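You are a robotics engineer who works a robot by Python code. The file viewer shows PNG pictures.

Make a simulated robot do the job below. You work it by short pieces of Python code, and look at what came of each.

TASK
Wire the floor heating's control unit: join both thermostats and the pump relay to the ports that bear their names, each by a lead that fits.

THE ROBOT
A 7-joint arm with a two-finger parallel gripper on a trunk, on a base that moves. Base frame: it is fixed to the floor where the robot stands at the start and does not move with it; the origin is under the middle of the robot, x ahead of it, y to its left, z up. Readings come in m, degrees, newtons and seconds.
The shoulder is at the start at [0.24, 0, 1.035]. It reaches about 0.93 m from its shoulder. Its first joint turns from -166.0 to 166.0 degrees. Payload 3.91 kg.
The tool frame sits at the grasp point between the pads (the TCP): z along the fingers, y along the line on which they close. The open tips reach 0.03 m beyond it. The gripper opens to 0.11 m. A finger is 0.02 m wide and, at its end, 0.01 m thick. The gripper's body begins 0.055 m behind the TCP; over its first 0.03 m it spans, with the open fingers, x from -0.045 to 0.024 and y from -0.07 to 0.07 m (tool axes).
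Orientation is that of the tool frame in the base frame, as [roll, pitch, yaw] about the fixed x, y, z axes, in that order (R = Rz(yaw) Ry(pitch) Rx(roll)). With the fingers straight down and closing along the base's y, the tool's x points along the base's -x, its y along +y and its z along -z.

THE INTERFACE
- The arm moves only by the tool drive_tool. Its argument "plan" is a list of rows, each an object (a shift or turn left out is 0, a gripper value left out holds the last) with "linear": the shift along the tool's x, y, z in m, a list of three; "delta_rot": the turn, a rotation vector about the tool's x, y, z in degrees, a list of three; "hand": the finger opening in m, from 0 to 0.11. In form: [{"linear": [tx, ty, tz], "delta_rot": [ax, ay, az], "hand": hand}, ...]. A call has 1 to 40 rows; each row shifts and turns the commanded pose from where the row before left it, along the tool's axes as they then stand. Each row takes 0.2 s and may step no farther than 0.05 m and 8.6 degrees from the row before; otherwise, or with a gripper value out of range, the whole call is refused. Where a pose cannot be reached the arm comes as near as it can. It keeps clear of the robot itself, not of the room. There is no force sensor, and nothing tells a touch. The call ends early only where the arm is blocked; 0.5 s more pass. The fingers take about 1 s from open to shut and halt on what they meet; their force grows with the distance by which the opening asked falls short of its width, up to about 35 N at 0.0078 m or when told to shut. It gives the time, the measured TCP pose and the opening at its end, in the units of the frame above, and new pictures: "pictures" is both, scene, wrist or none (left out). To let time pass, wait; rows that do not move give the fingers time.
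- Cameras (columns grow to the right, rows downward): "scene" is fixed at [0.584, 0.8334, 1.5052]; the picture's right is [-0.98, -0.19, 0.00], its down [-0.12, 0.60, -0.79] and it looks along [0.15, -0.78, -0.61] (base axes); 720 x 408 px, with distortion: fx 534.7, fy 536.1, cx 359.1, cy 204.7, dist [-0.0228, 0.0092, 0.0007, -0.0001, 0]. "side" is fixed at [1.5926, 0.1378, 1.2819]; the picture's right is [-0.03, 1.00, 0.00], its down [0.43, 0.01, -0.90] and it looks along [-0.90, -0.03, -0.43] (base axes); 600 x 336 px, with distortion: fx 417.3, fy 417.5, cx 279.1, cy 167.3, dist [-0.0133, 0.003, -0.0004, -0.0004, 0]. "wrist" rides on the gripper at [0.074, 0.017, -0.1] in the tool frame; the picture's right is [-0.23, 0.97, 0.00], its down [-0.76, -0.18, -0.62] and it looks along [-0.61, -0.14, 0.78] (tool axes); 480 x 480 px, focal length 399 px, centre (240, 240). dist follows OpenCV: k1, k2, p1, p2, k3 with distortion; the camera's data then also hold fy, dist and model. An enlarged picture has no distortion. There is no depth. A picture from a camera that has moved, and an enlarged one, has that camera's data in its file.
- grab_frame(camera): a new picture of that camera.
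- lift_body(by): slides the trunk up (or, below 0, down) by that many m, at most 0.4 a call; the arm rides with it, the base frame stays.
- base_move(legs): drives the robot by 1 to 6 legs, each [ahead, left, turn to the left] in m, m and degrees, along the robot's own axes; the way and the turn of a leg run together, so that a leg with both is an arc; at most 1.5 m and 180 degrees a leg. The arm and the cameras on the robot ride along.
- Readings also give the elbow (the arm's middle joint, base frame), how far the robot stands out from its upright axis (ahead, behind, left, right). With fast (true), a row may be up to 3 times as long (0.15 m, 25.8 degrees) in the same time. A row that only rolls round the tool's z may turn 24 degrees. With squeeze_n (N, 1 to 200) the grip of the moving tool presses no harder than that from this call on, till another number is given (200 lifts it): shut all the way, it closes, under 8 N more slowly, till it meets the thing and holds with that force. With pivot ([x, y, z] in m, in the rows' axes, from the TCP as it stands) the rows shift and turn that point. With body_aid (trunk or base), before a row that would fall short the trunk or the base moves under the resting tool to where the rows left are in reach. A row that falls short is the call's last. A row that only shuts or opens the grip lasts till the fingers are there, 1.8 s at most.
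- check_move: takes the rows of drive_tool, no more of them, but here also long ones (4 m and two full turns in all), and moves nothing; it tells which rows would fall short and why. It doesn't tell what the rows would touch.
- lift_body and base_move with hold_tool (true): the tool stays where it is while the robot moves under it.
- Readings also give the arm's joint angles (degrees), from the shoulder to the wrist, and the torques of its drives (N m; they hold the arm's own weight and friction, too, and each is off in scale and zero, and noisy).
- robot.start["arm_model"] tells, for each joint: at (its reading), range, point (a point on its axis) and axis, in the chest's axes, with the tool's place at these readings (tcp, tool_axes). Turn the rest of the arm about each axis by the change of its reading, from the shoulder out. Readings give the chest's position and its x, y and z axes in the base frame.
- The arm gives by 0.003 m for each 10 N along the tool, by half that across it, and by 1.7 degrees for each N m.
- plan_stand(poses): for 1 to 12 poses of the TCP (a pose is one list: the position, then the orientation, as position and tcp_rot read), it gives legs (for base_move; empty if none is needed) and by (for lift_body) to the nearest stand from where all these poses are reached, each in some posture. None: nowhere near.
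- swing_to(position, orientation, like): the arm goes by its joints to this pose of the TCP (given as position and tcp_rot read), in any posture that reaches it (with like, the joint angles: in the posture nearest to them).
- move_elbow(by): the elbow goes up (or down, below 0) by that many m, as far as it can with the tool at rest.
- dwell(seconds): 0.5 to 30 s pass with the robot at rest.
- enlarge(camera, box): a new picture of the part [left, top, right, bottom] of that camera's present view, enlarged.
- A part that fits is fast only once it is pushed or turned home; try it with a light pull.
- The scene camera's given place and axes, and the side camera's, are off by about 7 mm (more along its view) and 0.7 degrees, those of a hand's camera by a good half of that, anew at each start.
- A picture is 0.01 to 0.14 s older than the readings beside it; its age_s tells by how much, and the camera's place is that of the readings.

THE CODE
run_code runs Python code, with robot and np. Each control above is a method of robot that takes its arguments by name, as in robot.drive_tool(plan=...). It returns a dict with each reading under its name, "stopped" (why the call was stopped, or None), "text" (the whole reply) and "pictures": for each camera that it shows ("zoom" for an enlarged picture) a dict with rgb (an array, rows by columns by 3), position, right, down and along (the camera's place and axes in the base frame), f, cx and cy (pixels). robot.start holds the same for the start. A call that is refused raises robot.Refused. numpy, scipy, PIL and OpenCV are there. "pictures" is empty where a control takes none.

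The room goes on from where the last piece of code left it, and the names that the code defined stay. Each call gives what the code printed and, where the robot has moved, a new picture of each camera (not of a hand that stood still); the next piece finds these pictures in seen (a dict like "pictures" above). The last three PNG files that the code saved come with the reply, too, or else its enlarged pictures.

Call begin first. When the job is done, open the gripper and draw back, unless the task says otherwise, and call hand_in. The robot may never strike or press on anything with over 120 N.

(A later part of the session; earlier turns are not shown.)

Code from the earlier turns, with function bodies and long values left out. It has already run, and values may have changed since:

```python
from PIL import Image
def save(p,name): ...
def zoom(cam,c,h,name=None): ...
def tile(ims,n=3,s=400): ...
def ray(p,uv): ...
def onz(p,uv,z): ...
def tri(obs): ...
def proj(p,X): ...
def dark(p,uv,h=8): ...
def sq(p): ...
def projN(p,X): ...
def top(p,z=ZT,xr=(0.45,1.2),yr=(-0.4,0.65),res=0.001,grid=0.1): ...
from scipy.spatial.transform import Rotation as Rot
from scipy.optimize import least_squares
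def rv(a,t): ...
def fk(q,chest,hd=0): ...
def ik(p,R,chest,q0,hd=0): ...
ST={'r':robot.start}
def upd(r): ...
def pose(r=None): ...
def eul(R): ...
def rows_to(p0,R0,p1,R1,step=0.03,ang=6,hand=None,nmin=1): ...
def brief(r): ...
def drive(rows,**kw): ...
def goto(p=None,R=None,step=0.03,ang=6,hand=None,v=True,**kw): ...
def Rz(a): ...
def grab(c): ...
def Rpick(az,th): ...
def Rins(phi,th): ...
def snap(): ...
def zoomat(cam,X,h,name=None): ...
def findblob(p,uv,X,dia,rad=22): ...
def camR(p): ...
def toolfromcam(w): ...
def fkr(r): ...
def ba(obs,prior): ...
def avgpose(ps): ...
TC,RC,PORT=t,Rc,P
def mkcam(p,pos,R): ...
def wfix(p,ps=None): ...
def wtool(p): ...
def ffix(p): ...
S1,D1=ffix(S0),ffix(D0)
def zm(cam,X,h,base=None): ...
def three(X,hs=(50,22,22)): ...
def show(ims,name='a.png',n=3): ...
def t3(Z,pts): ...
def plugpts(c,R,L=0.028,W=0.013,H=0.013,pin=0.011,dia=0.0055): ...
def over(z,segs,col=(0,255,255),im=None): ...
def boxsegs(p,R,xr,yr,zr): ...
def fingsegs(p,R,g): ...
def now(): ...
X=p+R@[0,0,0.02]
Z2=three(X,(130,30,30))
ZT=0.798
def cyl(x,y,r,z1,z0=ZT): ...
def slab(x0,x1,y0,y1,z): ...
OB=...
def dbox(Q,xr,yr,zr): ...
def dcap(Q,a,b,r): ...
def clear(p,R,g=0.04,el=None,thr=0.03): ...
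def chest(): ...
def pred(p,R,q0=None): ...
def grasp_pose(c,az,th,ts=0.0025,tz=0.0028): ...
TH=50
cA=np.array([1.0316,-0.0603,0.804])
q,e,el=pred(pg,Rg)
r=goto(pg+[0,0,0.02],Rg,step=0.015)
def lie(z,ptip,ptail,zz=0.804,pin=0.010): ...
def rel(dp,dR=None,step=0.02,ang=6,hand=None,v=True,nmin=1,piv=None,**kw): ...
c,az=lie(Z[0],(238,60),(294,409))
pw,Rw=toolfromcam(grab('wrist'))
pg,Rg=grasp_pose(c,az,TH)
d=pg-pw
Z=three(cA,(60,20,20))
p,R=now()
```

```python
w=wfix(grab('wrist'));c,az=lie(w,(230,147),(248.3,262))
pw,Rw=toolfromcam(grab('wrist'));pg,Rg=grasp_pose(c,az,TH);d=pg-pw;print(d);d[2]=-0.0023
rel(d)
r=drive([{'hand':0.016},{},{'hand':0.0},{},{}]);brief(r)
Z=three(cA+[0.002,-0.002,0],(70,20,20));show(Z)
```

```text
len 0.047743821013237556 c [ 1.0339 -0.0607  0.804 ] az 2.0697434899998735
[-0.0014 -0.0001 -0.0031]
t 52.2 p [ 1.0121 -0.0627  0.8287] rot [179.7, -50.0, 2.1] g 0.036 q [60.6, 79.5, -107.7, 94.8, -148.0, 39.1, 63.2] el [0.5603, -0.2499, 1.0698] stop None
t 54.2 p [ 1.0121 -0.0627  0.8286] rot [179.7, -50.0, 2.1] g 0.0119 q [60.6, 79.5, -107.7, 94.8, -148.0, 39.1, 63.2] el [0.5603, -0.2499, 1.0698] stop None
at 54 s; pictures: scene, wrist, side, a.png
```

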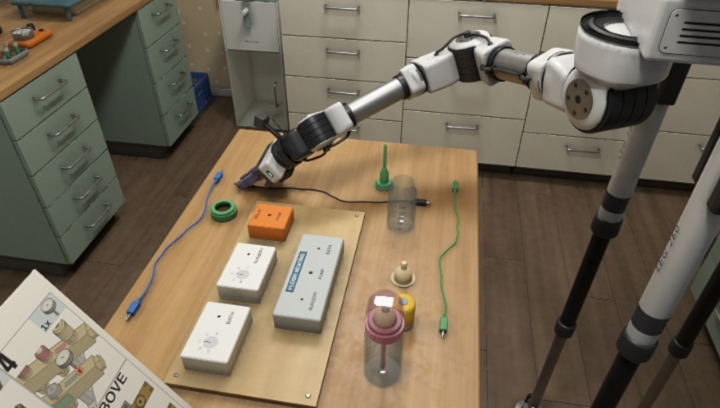

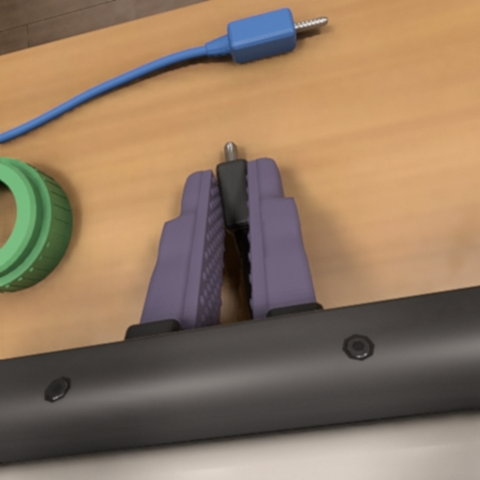

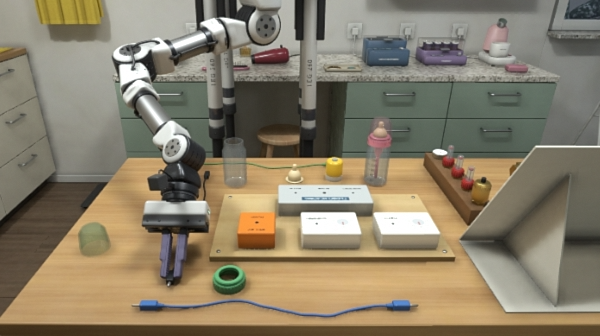

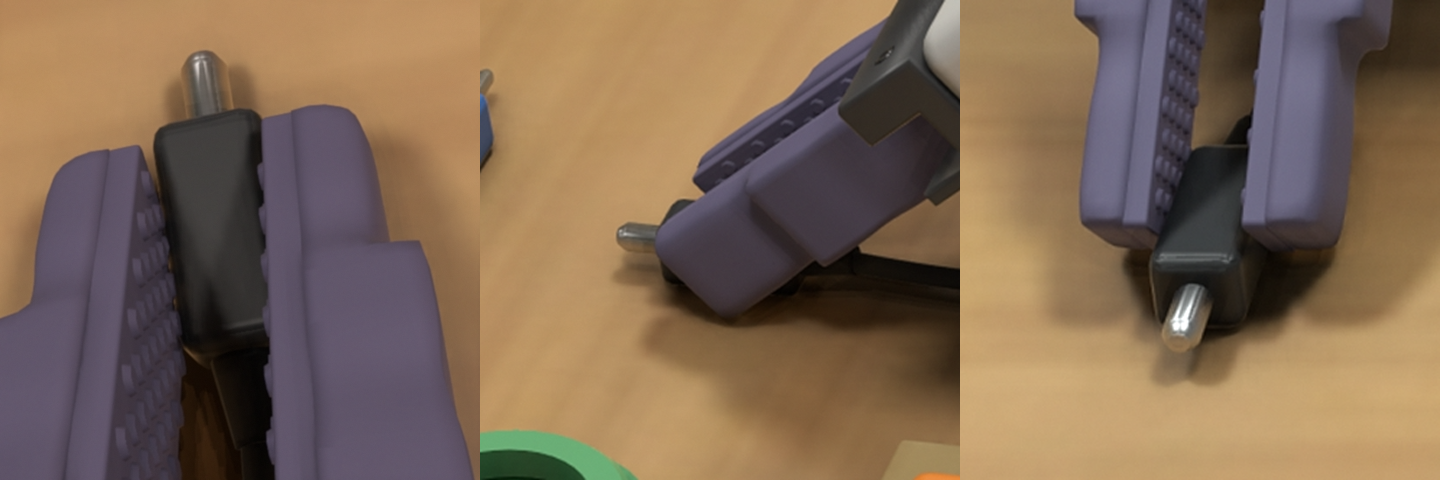

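```python
rel([0,0,0.03],step=0.01)
r=goto([0.98,-0.068,1.02],step=0.015)
Z=three(pose()[0]+pose()[1]@[0,0,0.03],(70,25,25));show(Z)
```

```text
t 55.4 p [ 1.0106 -0.0615  0.8577] rot [179.7, -50.0, 2.0] g 0.0119 q [60.9, 83.5, -106.7, 97.3, -144.2, 40.3, 63.3] el [0.5645, -0.2571, 1.0921] stop None
t 58.3 p [ 0.9812 -0.0692  1.0204] rot [179.7, -50.0, 2.1] g 0.0119 q [67.6, 100.5, -96.8, 108.4, -123.5, 45.3, 58.2] el [0.5274, -0.2729, 1.2089] stop None
  err mm [ 1.2 -1.2  0.4] deg [-0.   0.   0.1]
at 59 s; pictures: scene, wrist, side, a.png
```

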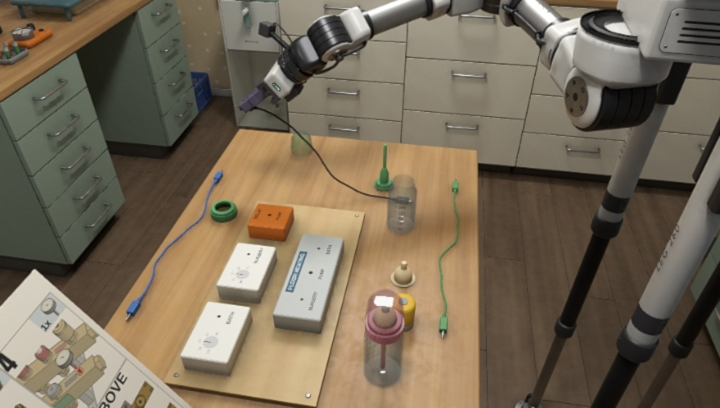

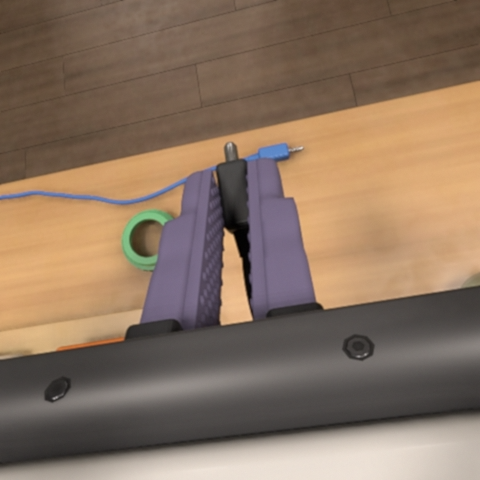

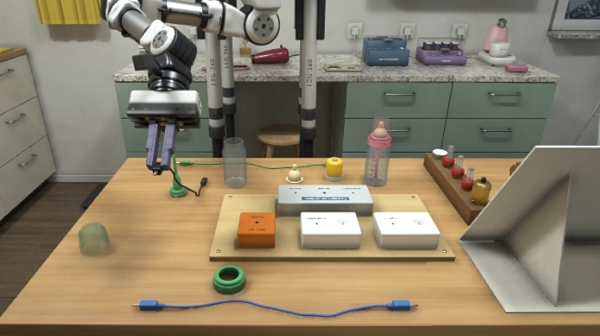

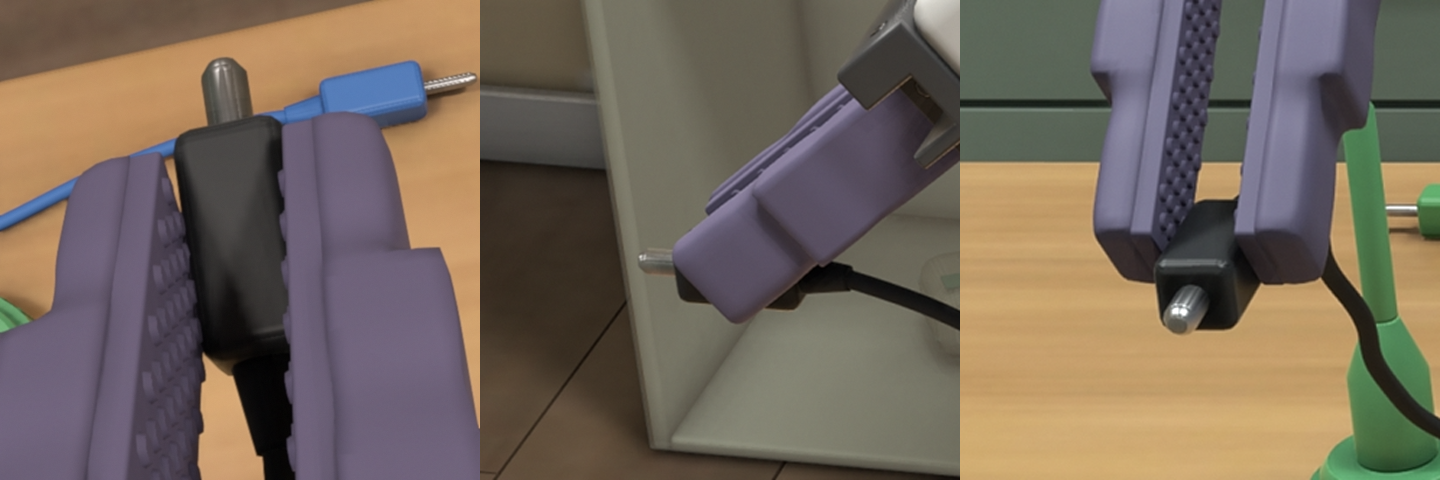

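```python
r=goto([0.98,-0.075,1.14],Rpick(0,35),step=0.015,ang=3)
a=grab('scene')['rgb'];b=grab('side')['rgb']
r=goto([0.94,-0.08,1.22],Rpick(0,15),step=0.012,ang=3)
Image.fromarray(a.astype(np.uint8)).save('a.png')
```

```text
t 60.6 p [ 0.9803 -0.0752  1.1414] rot [-179.9, -34.9, 0.3] g 0.0119 q [63.0, 110.0, -84.3, 94.4, -89.6, 64.8, 36.8] el [0.5469, -0.2413, 1.2745] stop None
  err mm [ 0.3 -0.2  1.4] deg [0.0817 0.1002 0.3573]
t 62.8 p [ 0.9397 -0.0789  1.22  ] rot [179.9, -14.9, -0.2] g 0.0119 q [55.8, 113.8, -76.2, 77.6, -75.7, 94.3, 27.1] el [0.5736, -0.2073, 1.2976] stop None
  err mm [-0.3  1.1  0. ] deg [-0.0964  0.1002 -0.2258]
at 63 s; pictures: scene, wrist, side, a.png
```

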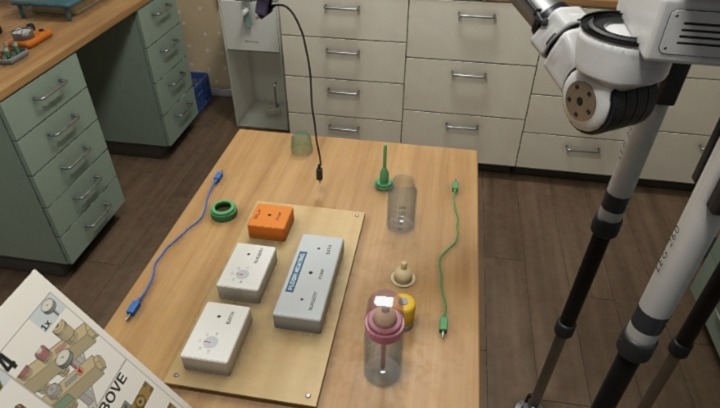

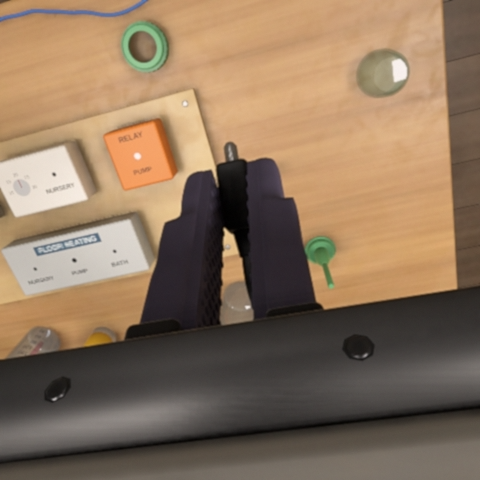

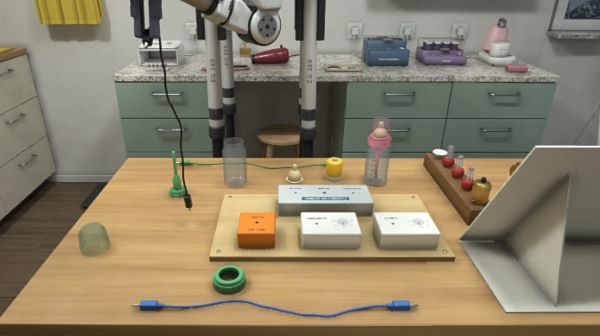

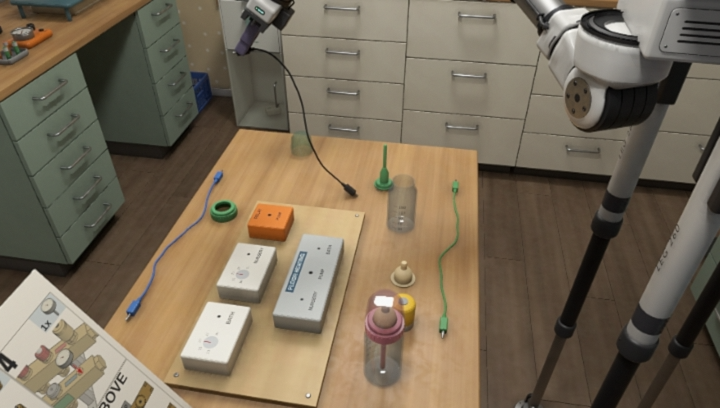

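```python
r=goto([0.92,-0.07,1.22],Rins(20,90),step=0.01,ang=3)
r=goto([0.87,-0.04,1.21],Rins(90,85),step=0.01,ang=3.5)
r=goto([0.87,-0.04,1.185],Rins(90,50),step=0.01,ang=3)
```

```text
t 67.7 p [ 0.9197 -0.0704  1.218 ] rot [179.8, 0.0, 20.2] g 0.0119 q [49.0, 114.0, -78.5, 68.3, -71.0, 108.7, 4.8] el [0.6007, -0.1829, 1.2969] stop None
  err mm [-0.3 -0.4 -2. ] deg [-0.1878 -0.0687  0.2   ]
t 72.2 p [ 0.8706 -0.0409  1.2097] rot [179.9, 4.5, 89.9] g 0.0119 q [53.7, 112.3, -73.0, 84.3, -72.2, 110.6, -53.6] el [0.5819, -0.2083, 1.2905] stop None
  err mm [ 0.6 -0.9 -0.3] deg [ 0.4999 -0.1001 -0.0917]
t 74.9 p [ 0.8681 -0.0387  1.1866] rot [-180.0, 40.3, 89.9] g 0.0119 q [44.9, 122.9, -91.4, 92.6, -86.6, 115.9, -49.5] el [0.5972, -0.1478, 1.3371] stop None
  err mm [-1.9  1.3  1.6] deg [-0.3     0.0003 -0.1   ]
at 75 s; pictures: scene, wrist, side
```

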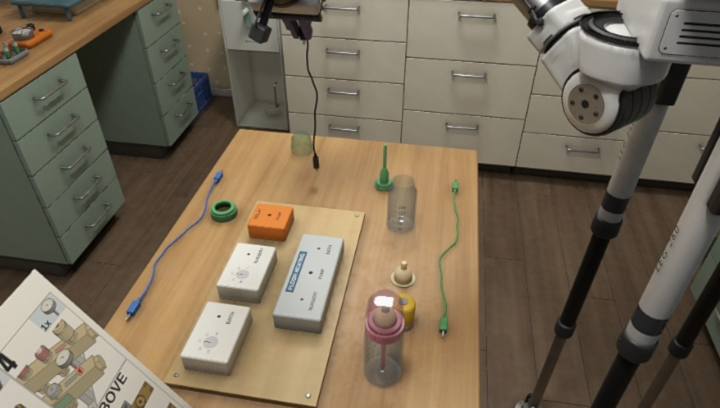

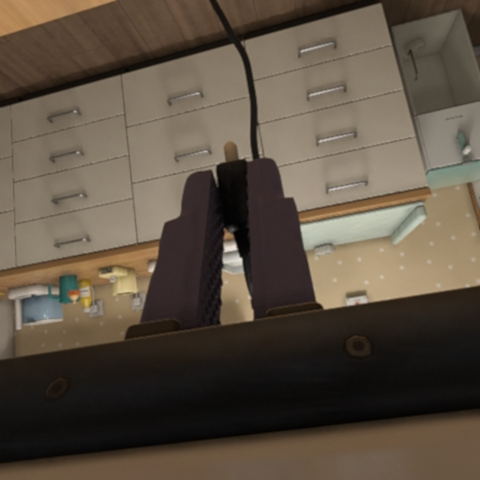

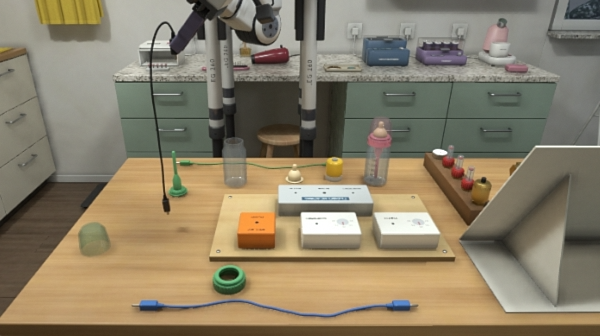

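```python
print(tri([(S1,(316,169)),(D1,(168,215))]))
r=goto([0.865,-0.125,1.175],step=0.008)
robot.dwell(seconds=1.5)
r=rel([0,0,-0.02],step=0.006)
```

```text
(array([ 0.8746, -0.1083,  0.833 ]), [np.float64(0.0024134266970629965), np.float64(0.0024134266970628018)])
t 77.9 p [ 0.8642 -0.1253  1.1756] rot [-179.9, 40.2, 89.9] g 0.0119 q [55.3, 122.1, -91.5, 94.6, -90.7, 110.5, -56.9] el [0.5644, -0.1901, 1.3335] stop None
  err mm [-0.8 -0.3  0.6] deg [ 0.1001  0.0761 -0.0646]
t 80.6 p [ 0.8647 -0.1256  1.1529] rot [-179.9, 40.2, 89.7] g 0.0119 q [55.4, 120.8, -92.7, 96.3, -91.6, 109.3, -55.2] el [0.5671, -0.192, 1.3269] stop None
at 81 s; pictures: scene, wrist, side
```

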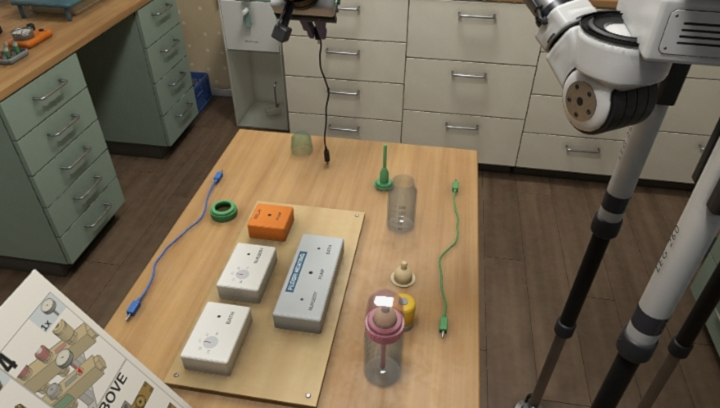

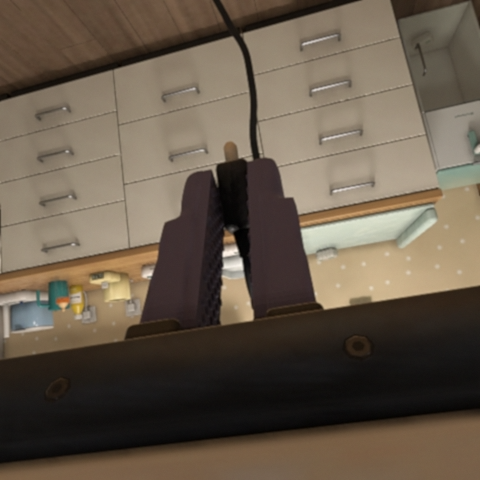

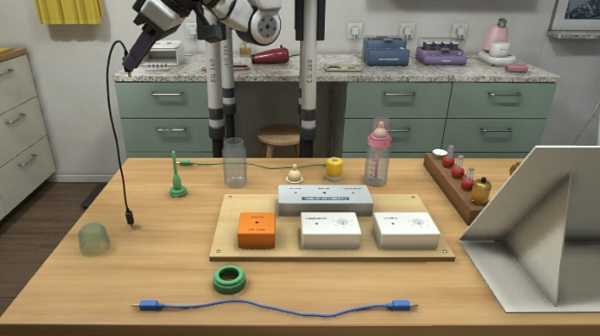

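```python
print(tri([(S1,(327,165)),(D1,(131,227))]))
r=goto([0.865,-0.09,1.135],step=0.008)
r=goto([0.865,-0.03,1.09],step=0.01)
r=goto([0.875,0.04,1.01],step=0.01)
r=goto([0.905,0.08,0.94],step=0.01)
print(clear(*pose(),0.012,r['elbow']))
```

```text
(array([ 0.8695, -0.1896,  0.7953]), [np.float64(0.0014005010384154748), np.float64(0.0014005010384151842)])
t 82.5 p [ 0.8652 -0.0909  1.1361] rot [-179.9, 40.2, 89.7] g 0.0119 q [51.3, 119.7, -94.0, 97.5, -90.7, 110.3, -50.0] el [0.5863, -0.1821, 1.3221] stop None
  err mm [ 0.2 -0.9  1.1] deg [0. 0. 0.]
t 84.6 p [ 0.8635 -0.0297  1.0902] rot [-179.9, 40.2, 89.7] g 0.0119 q [43.6, 116.3, -97.4, 99.4, -89.9, 110.9, -40.4] el [0.6208, -0.1565, 1.3018] stop None
  err mm [-1.5  0.3  0.2] deg [0. 0. 0.]
t 87.2 p [0.8769 0.0405 1.0109] rot [-179.9, 40.2, 89.7] g 0.0119 q [31.6, 110.1, -105.5, 96.0, -91.1, 108.3, -31.2] el [0.6684, -0.1087, 1.2604] stop None
  err mm [1.9 0.5 0.9] deg [0. 0. 0.]
t 89.6 p [0.9039 0.0781 0.9374] rot [-179.9, 40.2, 89.7] g 0.0119 q [21.7, 104.6, -114.1, 86.7, -92.7, 102.7, -29.5] el [0.6999, -0.0591, 1.2196] stop None
  err mm [-1.1 -1.9 -2.6] deg [0. 0. 0.]
[]
at 90 s; pictures: scene, wrist, side
```

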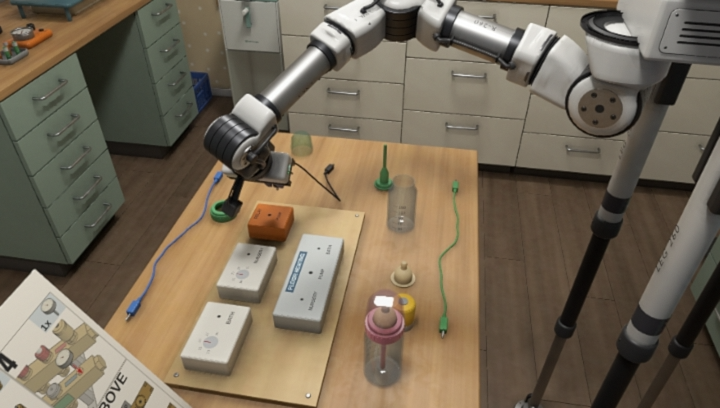

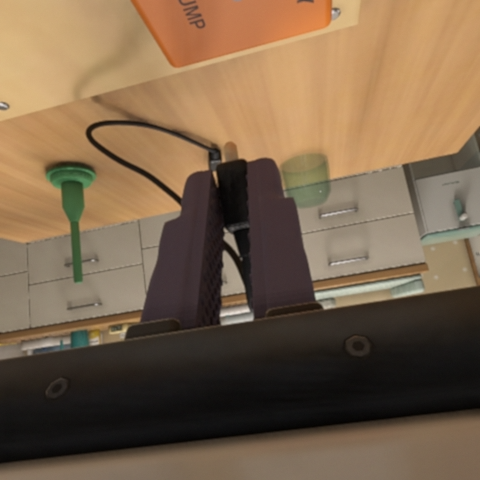

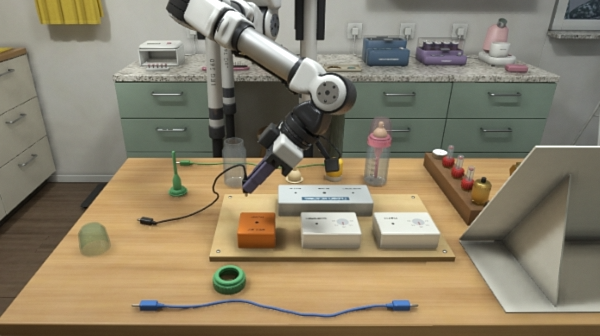

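```python
TIP=np.array([0.0105,0,0.0494]);Ri=Rins(90,50)
pt=PORT['relay']+[0,0,0.012]-Ri@TIP
print(clear(pt-[0,0,0.022],Ri,0.03,ST['r']['elbow']))
r=goto(pt,Ri,step=0.008)
Z=three(PORT['relay']+[0,0,0.014],(60,20,16));show(Z)
```

```text
['relay/tip 4', 'relay/fing 24']
t 91.2 p [0.9179 0.1018 0.9026] rot [-179.7, 40.2, 90.4] g 0.0119 q [16.6, 100.4, -116.3, 80.2, -94.6, 101.4, -30.1] el [0.7135, -0.0295, 1.1944] stop None
  err mm [-0.3213  0.9117  0.2011] deg [-0.2008  0.2288  0.2068]
at 91 s; pictures: scene, wrist, side, a.png
```

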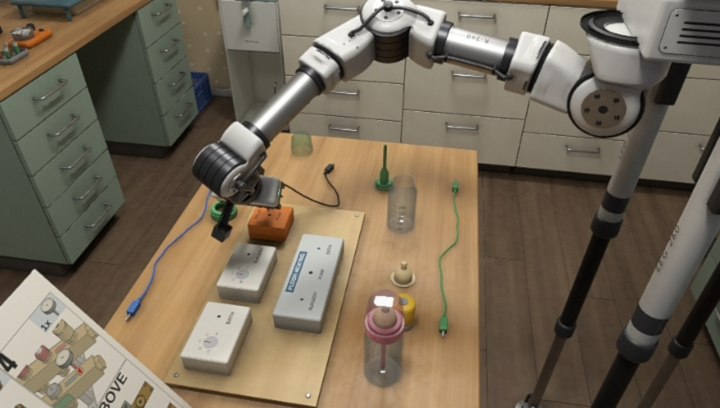

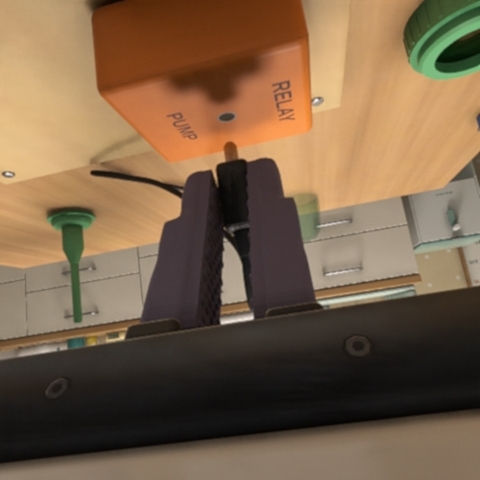

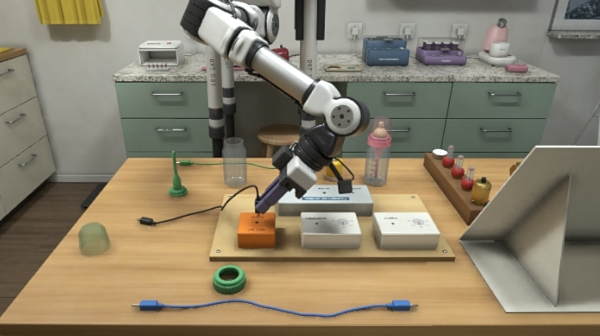

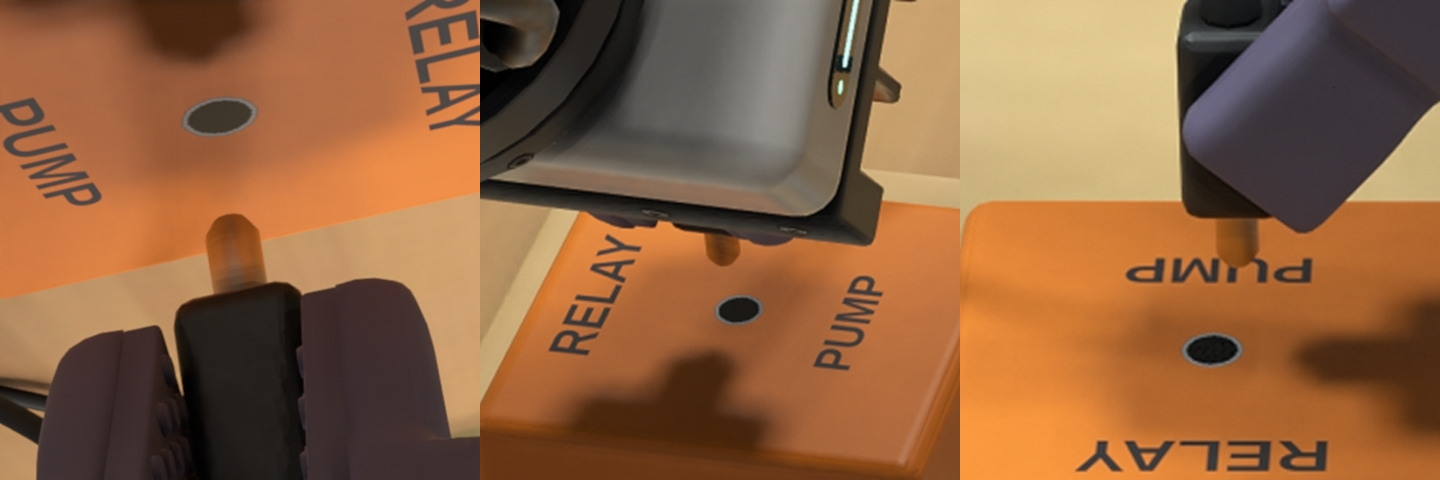

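```python
def offs(Z,key,tips,holes):
    P_=PORT[key]
    def f(d):
        res=[]
        for i,(z,a,b) in enumerate(zip(Z,tips,holes)):
            if a is None: continue
            sc=((P_-z['position'])@z['along'])/z['f']*1000
            res.append((proj(z,P_+d/1000)-proj(z,P_)-(np.array(a,float)-b))*sc)
        return np.concatenate(res)
    s=least_squares(f,np.zeros(3));print('tip-hole mm',s.x,'res',s.fun);return s.x/1000
def shift(z,key,hole,i):
    q=dict(z);e=np.array([hole[0]-480*i,hole[1]])-proj(z,PORT[key]);q['cx']+=e[0];q['cy']+=e[1];return q
def vplug(tip,phi,pin=0.010):
    R=Rz(phi)@np.array([[0,0,1],[0,1,0],[-1,0,0.]]);return plugpts(tip+[0,0,pin+0.013],R,0.026,0.012,0.012,pin)
H=[(219,116.5),(738.5,310),(1212,350)]
d=offs(Z,'relay',[(232,218),(724,259),(1238,263)],H)
show([over(shift(z,'relay',H[i],i),vplug(PORT['relay']+d,90)) for i,z in enumerate(Z)])
p,R=now();print(R.T@(PORT['relay']+d-p))
```

```text
tip-hole mm [ 0.0456  3.454  13.0703] res [-0.0964  0.1618 -0.1579  0.2098 -0.1302 -0.0072]
[0.0118 0.0007 0.0473]
at 91 s; pictures: a.png
```

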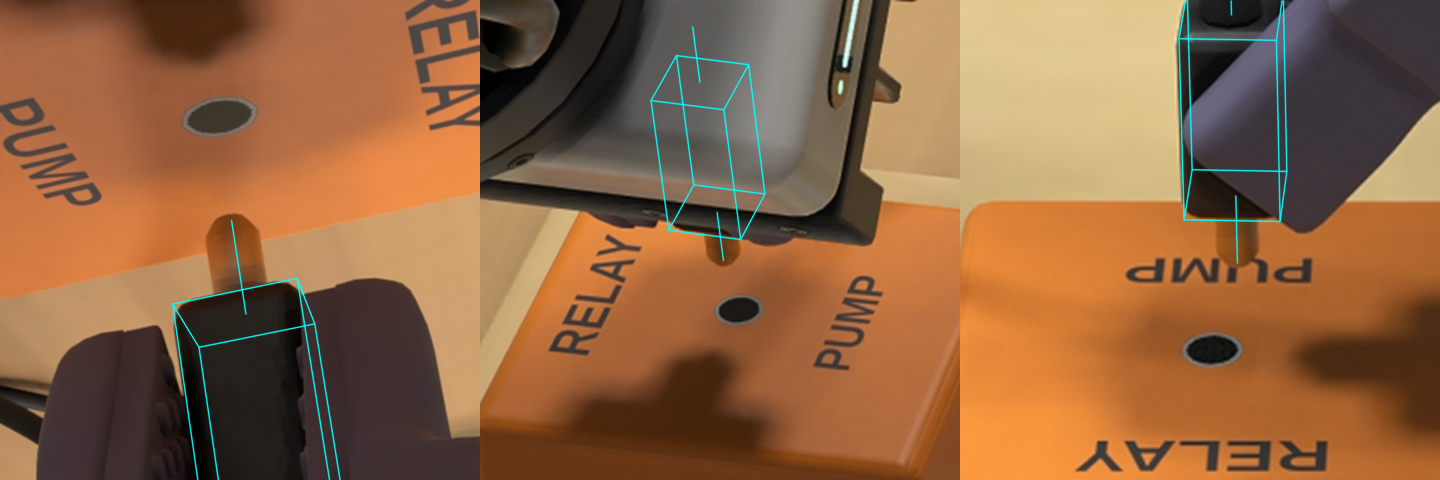

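```python
rel([-d[0],-d[1],0.003-d[2]],step=0.005)
Z=three(PORT['relay']+[0,0,0.006],(40,14,12));show(Z)
```

```text
t 92.2 p [0.9174 0.0986 0.8943] rot [-179.7, 40.1, 90.4] g 0.0119 q [16.7, 99.7, -116.9, 80.0, -95.2, 100.6, -30.0] el [0.7132, -0.0322, 1.1907] stop None
at 92 s; pictures: scene, wrist, side, a.png
```

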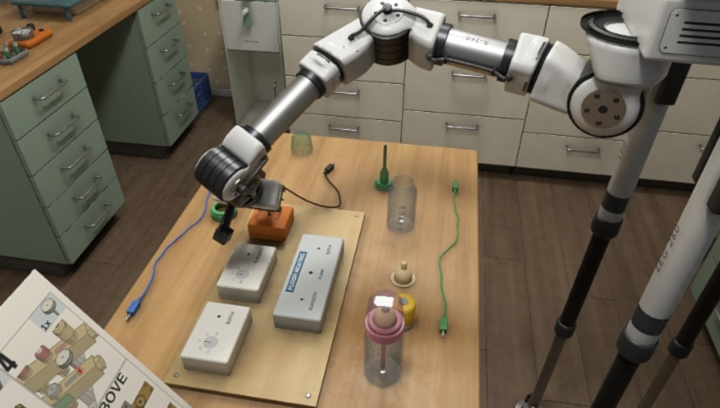

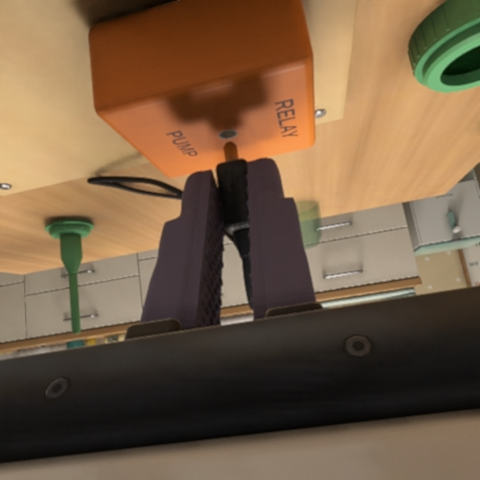

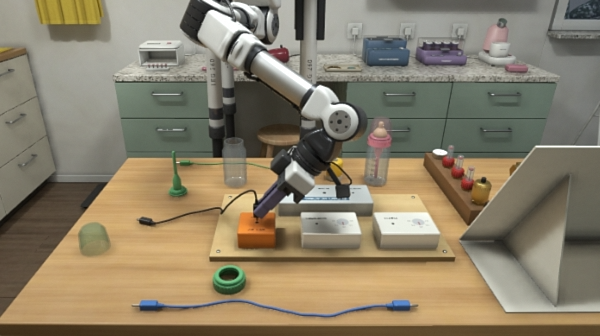

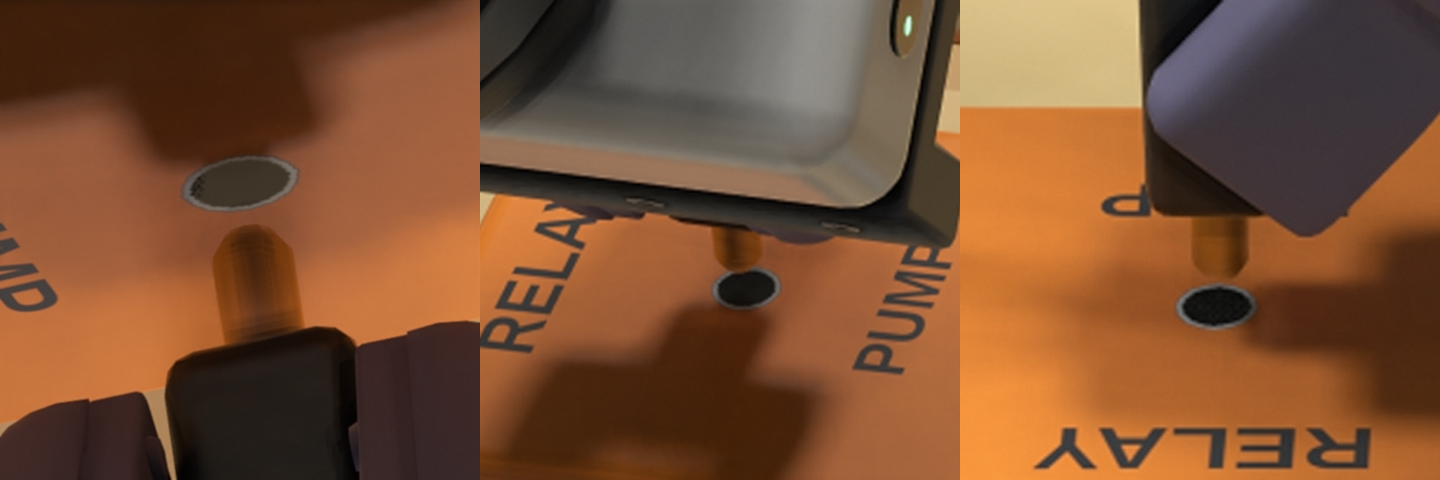

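```python
H=[(240,183),(745.5,288),(1216,307)]
d=offs(Z,'relay',[(250,232),(740,264),(1220.5,272)],H)
def jac(r):
    C=np.array(r['chest axes']).T;q=np.array(r['joint angles'],float);p0,R0,_=fk(q,[0,0,0]);J=np.zeros((6,7))
    for i in range(7):
        q2=q.copy();q2[i]+=0.01;p1,R1,_=fk(q2,[0,0,0]);J[:3,i]=C@(p1-p0)/np.radians(.01);J[3:,i]=C@Rot.from_matrix(R1@R0.T).as_rotvec()/np.radians(.01)
    return J
def tq(): return np.array(ST['r']['joint torques'])
def force(t0): return -np.linalg.lstsq(jac(ST['r'])[:3].T,tq()-t0,rcond=None)[0]
rel([-d[0],-d[1],-0.001]);t0=tq();print(t0)
for i in range(2):
    rel([0,0,-0.003],nmin=2);print(tq(),force(t0))
Z=three(PORT['relay']+[0,0,0.006],(40,14,12));show(Z)
```

```text
tip-hole mm [0.1273 0.522  3.9145] res [-0.0886  0.0891 -0.0618  0.004  -0.0036  0.0858]
t 92.7 p [0.9174 0.097  0.8933] rot [-179.7, 40.1, 90.4] g 0.0119 q [16.9, 99.6, -117.0, 80.3, -95.2, 100.5, -29.9] el [0.7148, -0.0325, 1.1894] stop None
[ 1.1  21.58  7.75 -2.11 -0.4   0.3  -0.08]
t 93.4 p [0.9182 0.0982 0.8908] rot [-179.8, 40.2, 90.4] g 0.0119 q [16.6, 99.3, -117.1, 79.8, -95.3, 100.4, -29.9] el [0.7136, -0.0318, 1.1879] stop None
[ 0.91 21.43  7.63 -2.3  -0.3   0.45 -0.14] [-0.008  -0.0618  0.2184]
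t 94.2 p [0.9175 0.0967 0.8896] rot [-179.8, 40.3, 90.4] g 0.0119 q [16.5, 99.1, -117.3, 79.7, -95.5, 100.3, -29.8] el [0.7094, -0.031, 1.1866] stop None
[ 0.65 20.    7.27 -1.83 -0.26 -0.12 -0.07] [-0.4412 -0.7     3.1539]
at 94 s; pictures: scene, wrist, side, a.png
```

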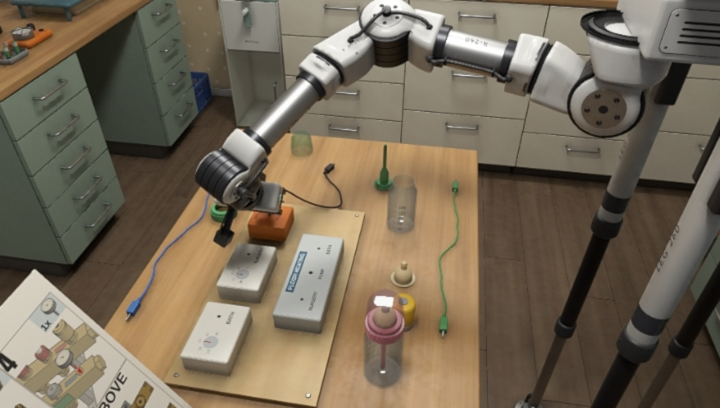

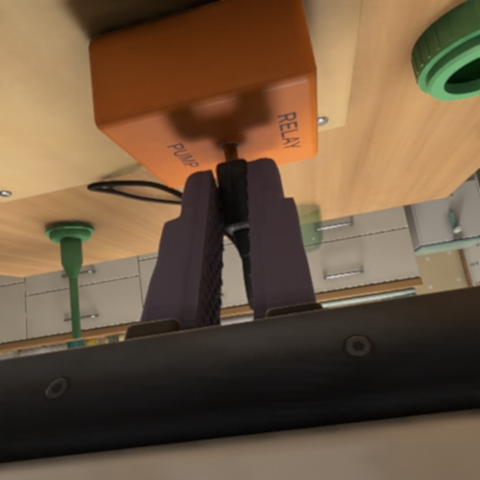

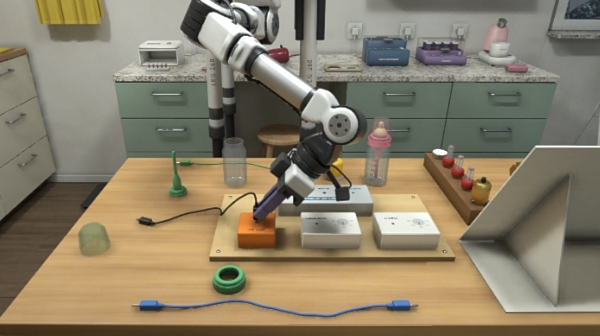

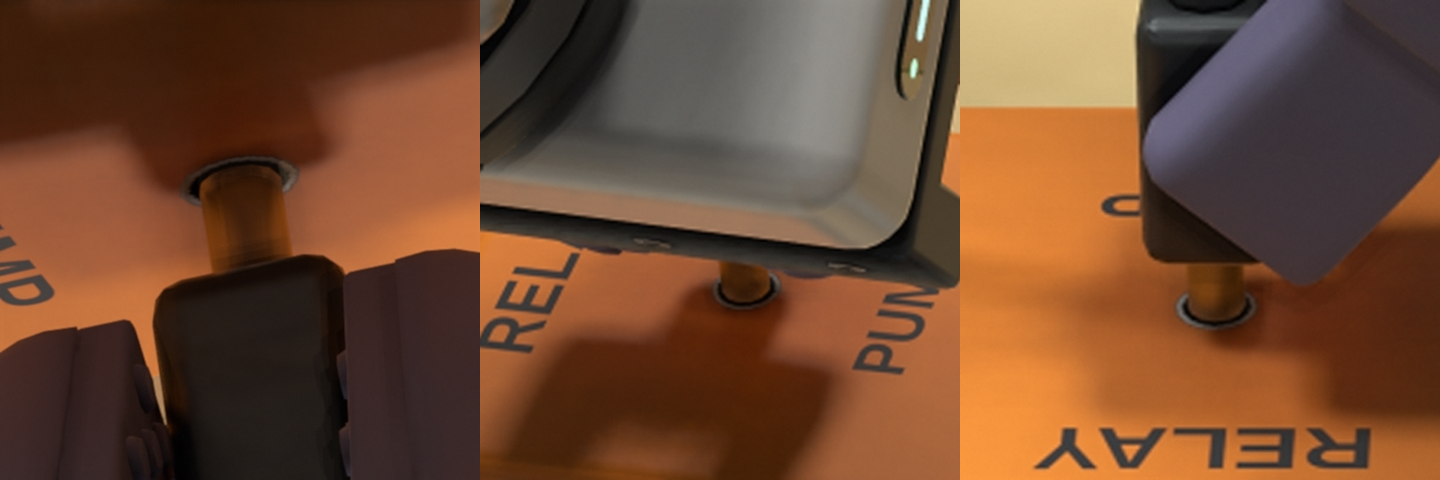

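```python
def push(n,s,t0,fmax=22,dxy=(0,0)):
    for i in range(n):
        r=rel([dxy[0],dxy[1],-s],nmin=2,v=False);F=force(t0);print(np.array(r['position']),r['tcp_rot'],r['grip_width'],'F',F.round(1),r['stopped'])
        if abs(F[2])>fmax or r['stopped']: break
push(3,0.003,t0)
Z=three(PORT['relay']+[0,0,0.006],(40,14,12));show(Z)
```

```text
[0.9172 0.0991 0.8866] [-180.0, 40.5, 90.3] 0.0119 F [-0.7  1.1  6.7] None
[0.9172 0.0979 0.8853] [-179.9, 40.6, 90.2] 0.0119 F [-0.9 -0.6  9.9] None
[0.9167 0.0981 0.8816] [-179.9, 40.8, 90.3] 0.0119 F [ 0.  -0.7  9.7] None
at 96 s; pictures: scene, wrist, side, a.png
```

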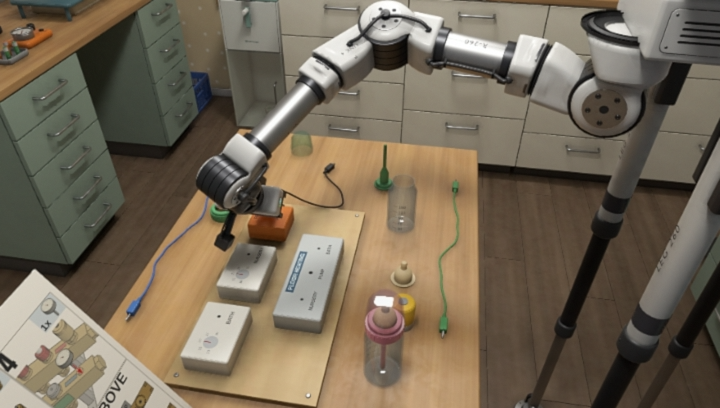

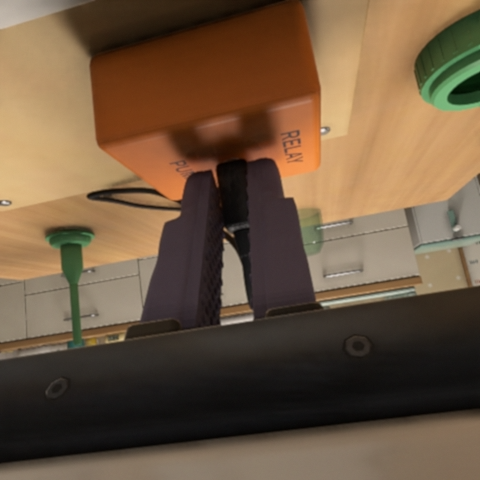

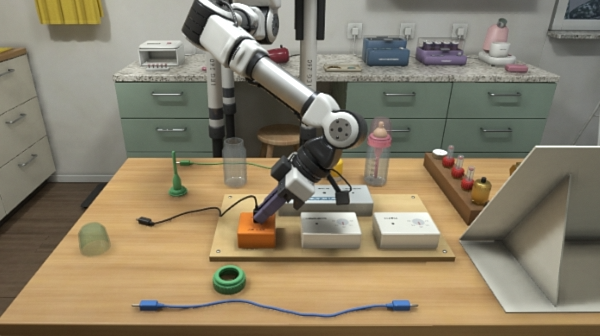

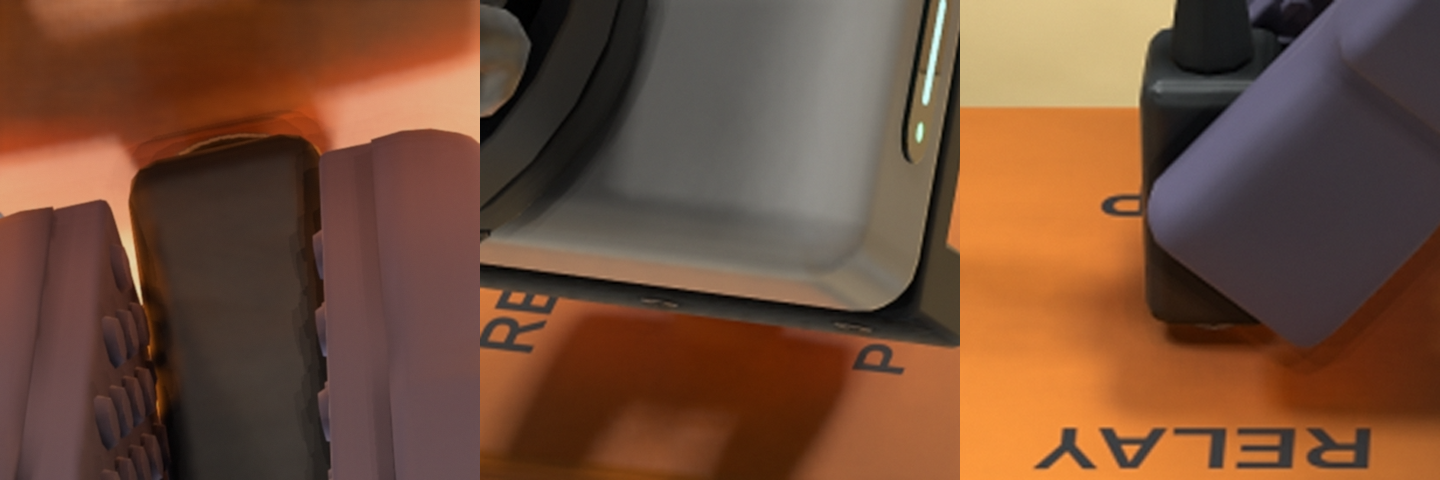

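```python
push(3,0.002,t0,fmax=17)
Z=three(PORT['relay']+[0,0,0.006],(40,14,12));show(Z)
```

```text
[0.9167 0.098  0.8814] [-180.0, 40.7, 90.2] 0.0119 F [-0.6 -1.1 10.2] None
[0.9167 0.098  0.8811] [-180.0, 40.8, 90.2] 0.0119 F [-0.9 -1.1 15.1] None
[0.9166 0.0981 0.881 ] [179.9, 41.1, 90.1] 0.0119 F [-1.7 -0.4 21.9] None
at 98 s; pictures: scene, wrist, side, a.png
```

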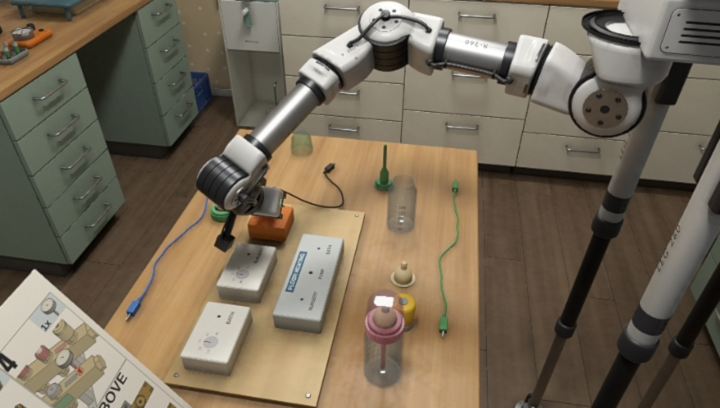

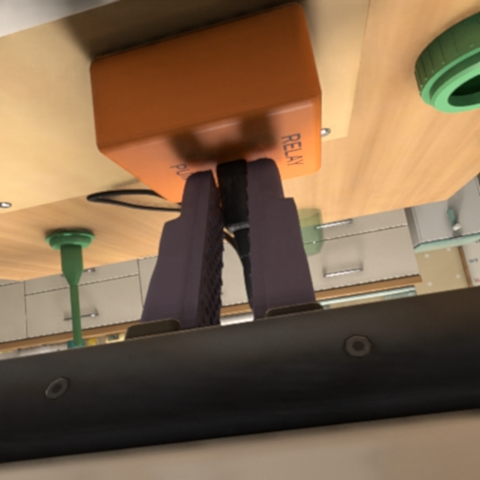

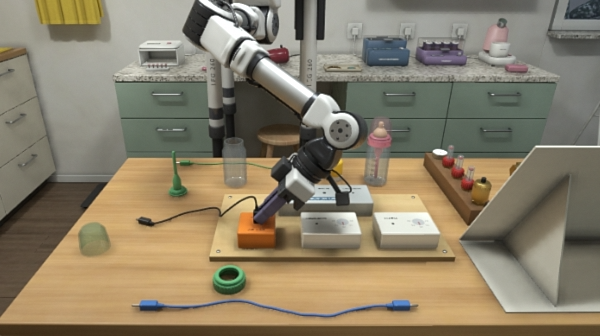

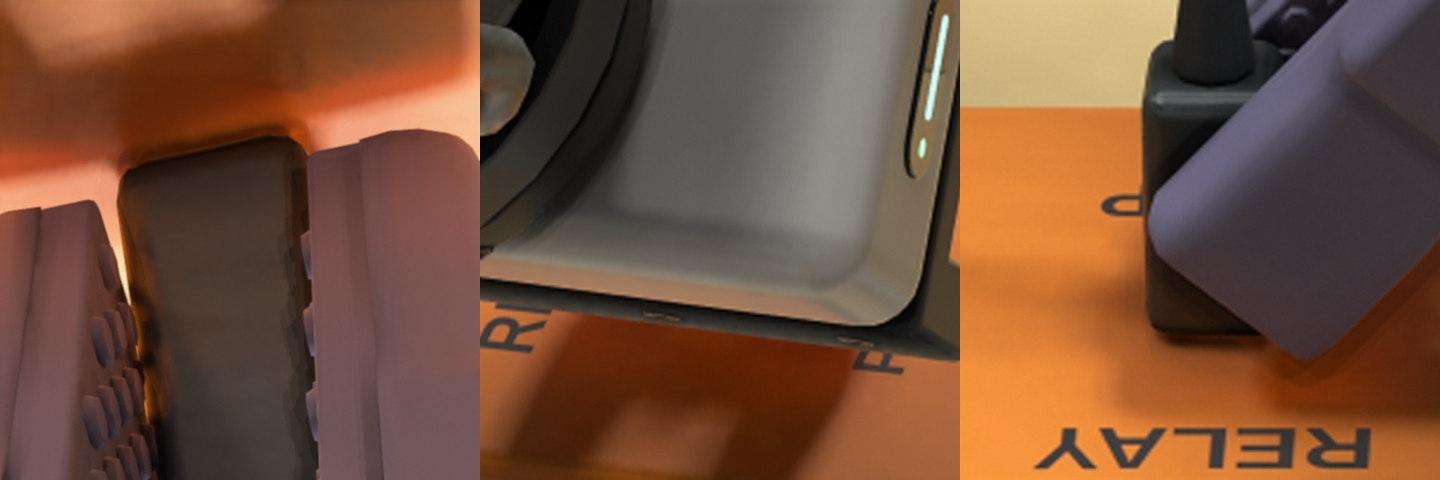

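```python
ims=[over(shift(Z[2],'relay',(1216,307),2),vplug(PORT['relay']-[0,0,0.010],90))]
push(3,-0.0025,t0,fmax=30)
ims.append(zm('side',PORT['relay']+[0,0,0.006],12))
push(1,-0.001,t0,fmax=30)
ims.append(zm('side',PORT['relay']+[0,0,0.006],12));show(ims)
```

```text
[0.9167 0.0981 0.881 ] [179.9, 41.1, 90.1] 0.0119 F [ 0.1 -1.6 18.2] None
[0.9166 0.098  0.8811] [179.8, 40.7, 90.1] 0.0119 F [ 2.6 -0.2 11.1] None
[0.9167 0.0979 0.8811] [-179.9, 40.6, 90.3] 0.0119 F [ 1.8 -0.2  3.3] None
[0.9167 0.0978 0.8812] [-179.9, 40.5, 90.3] 0.0119 F [1.6 0.  1.1] None
at 100 s; pictures: scene, wrist, side, a.png
```

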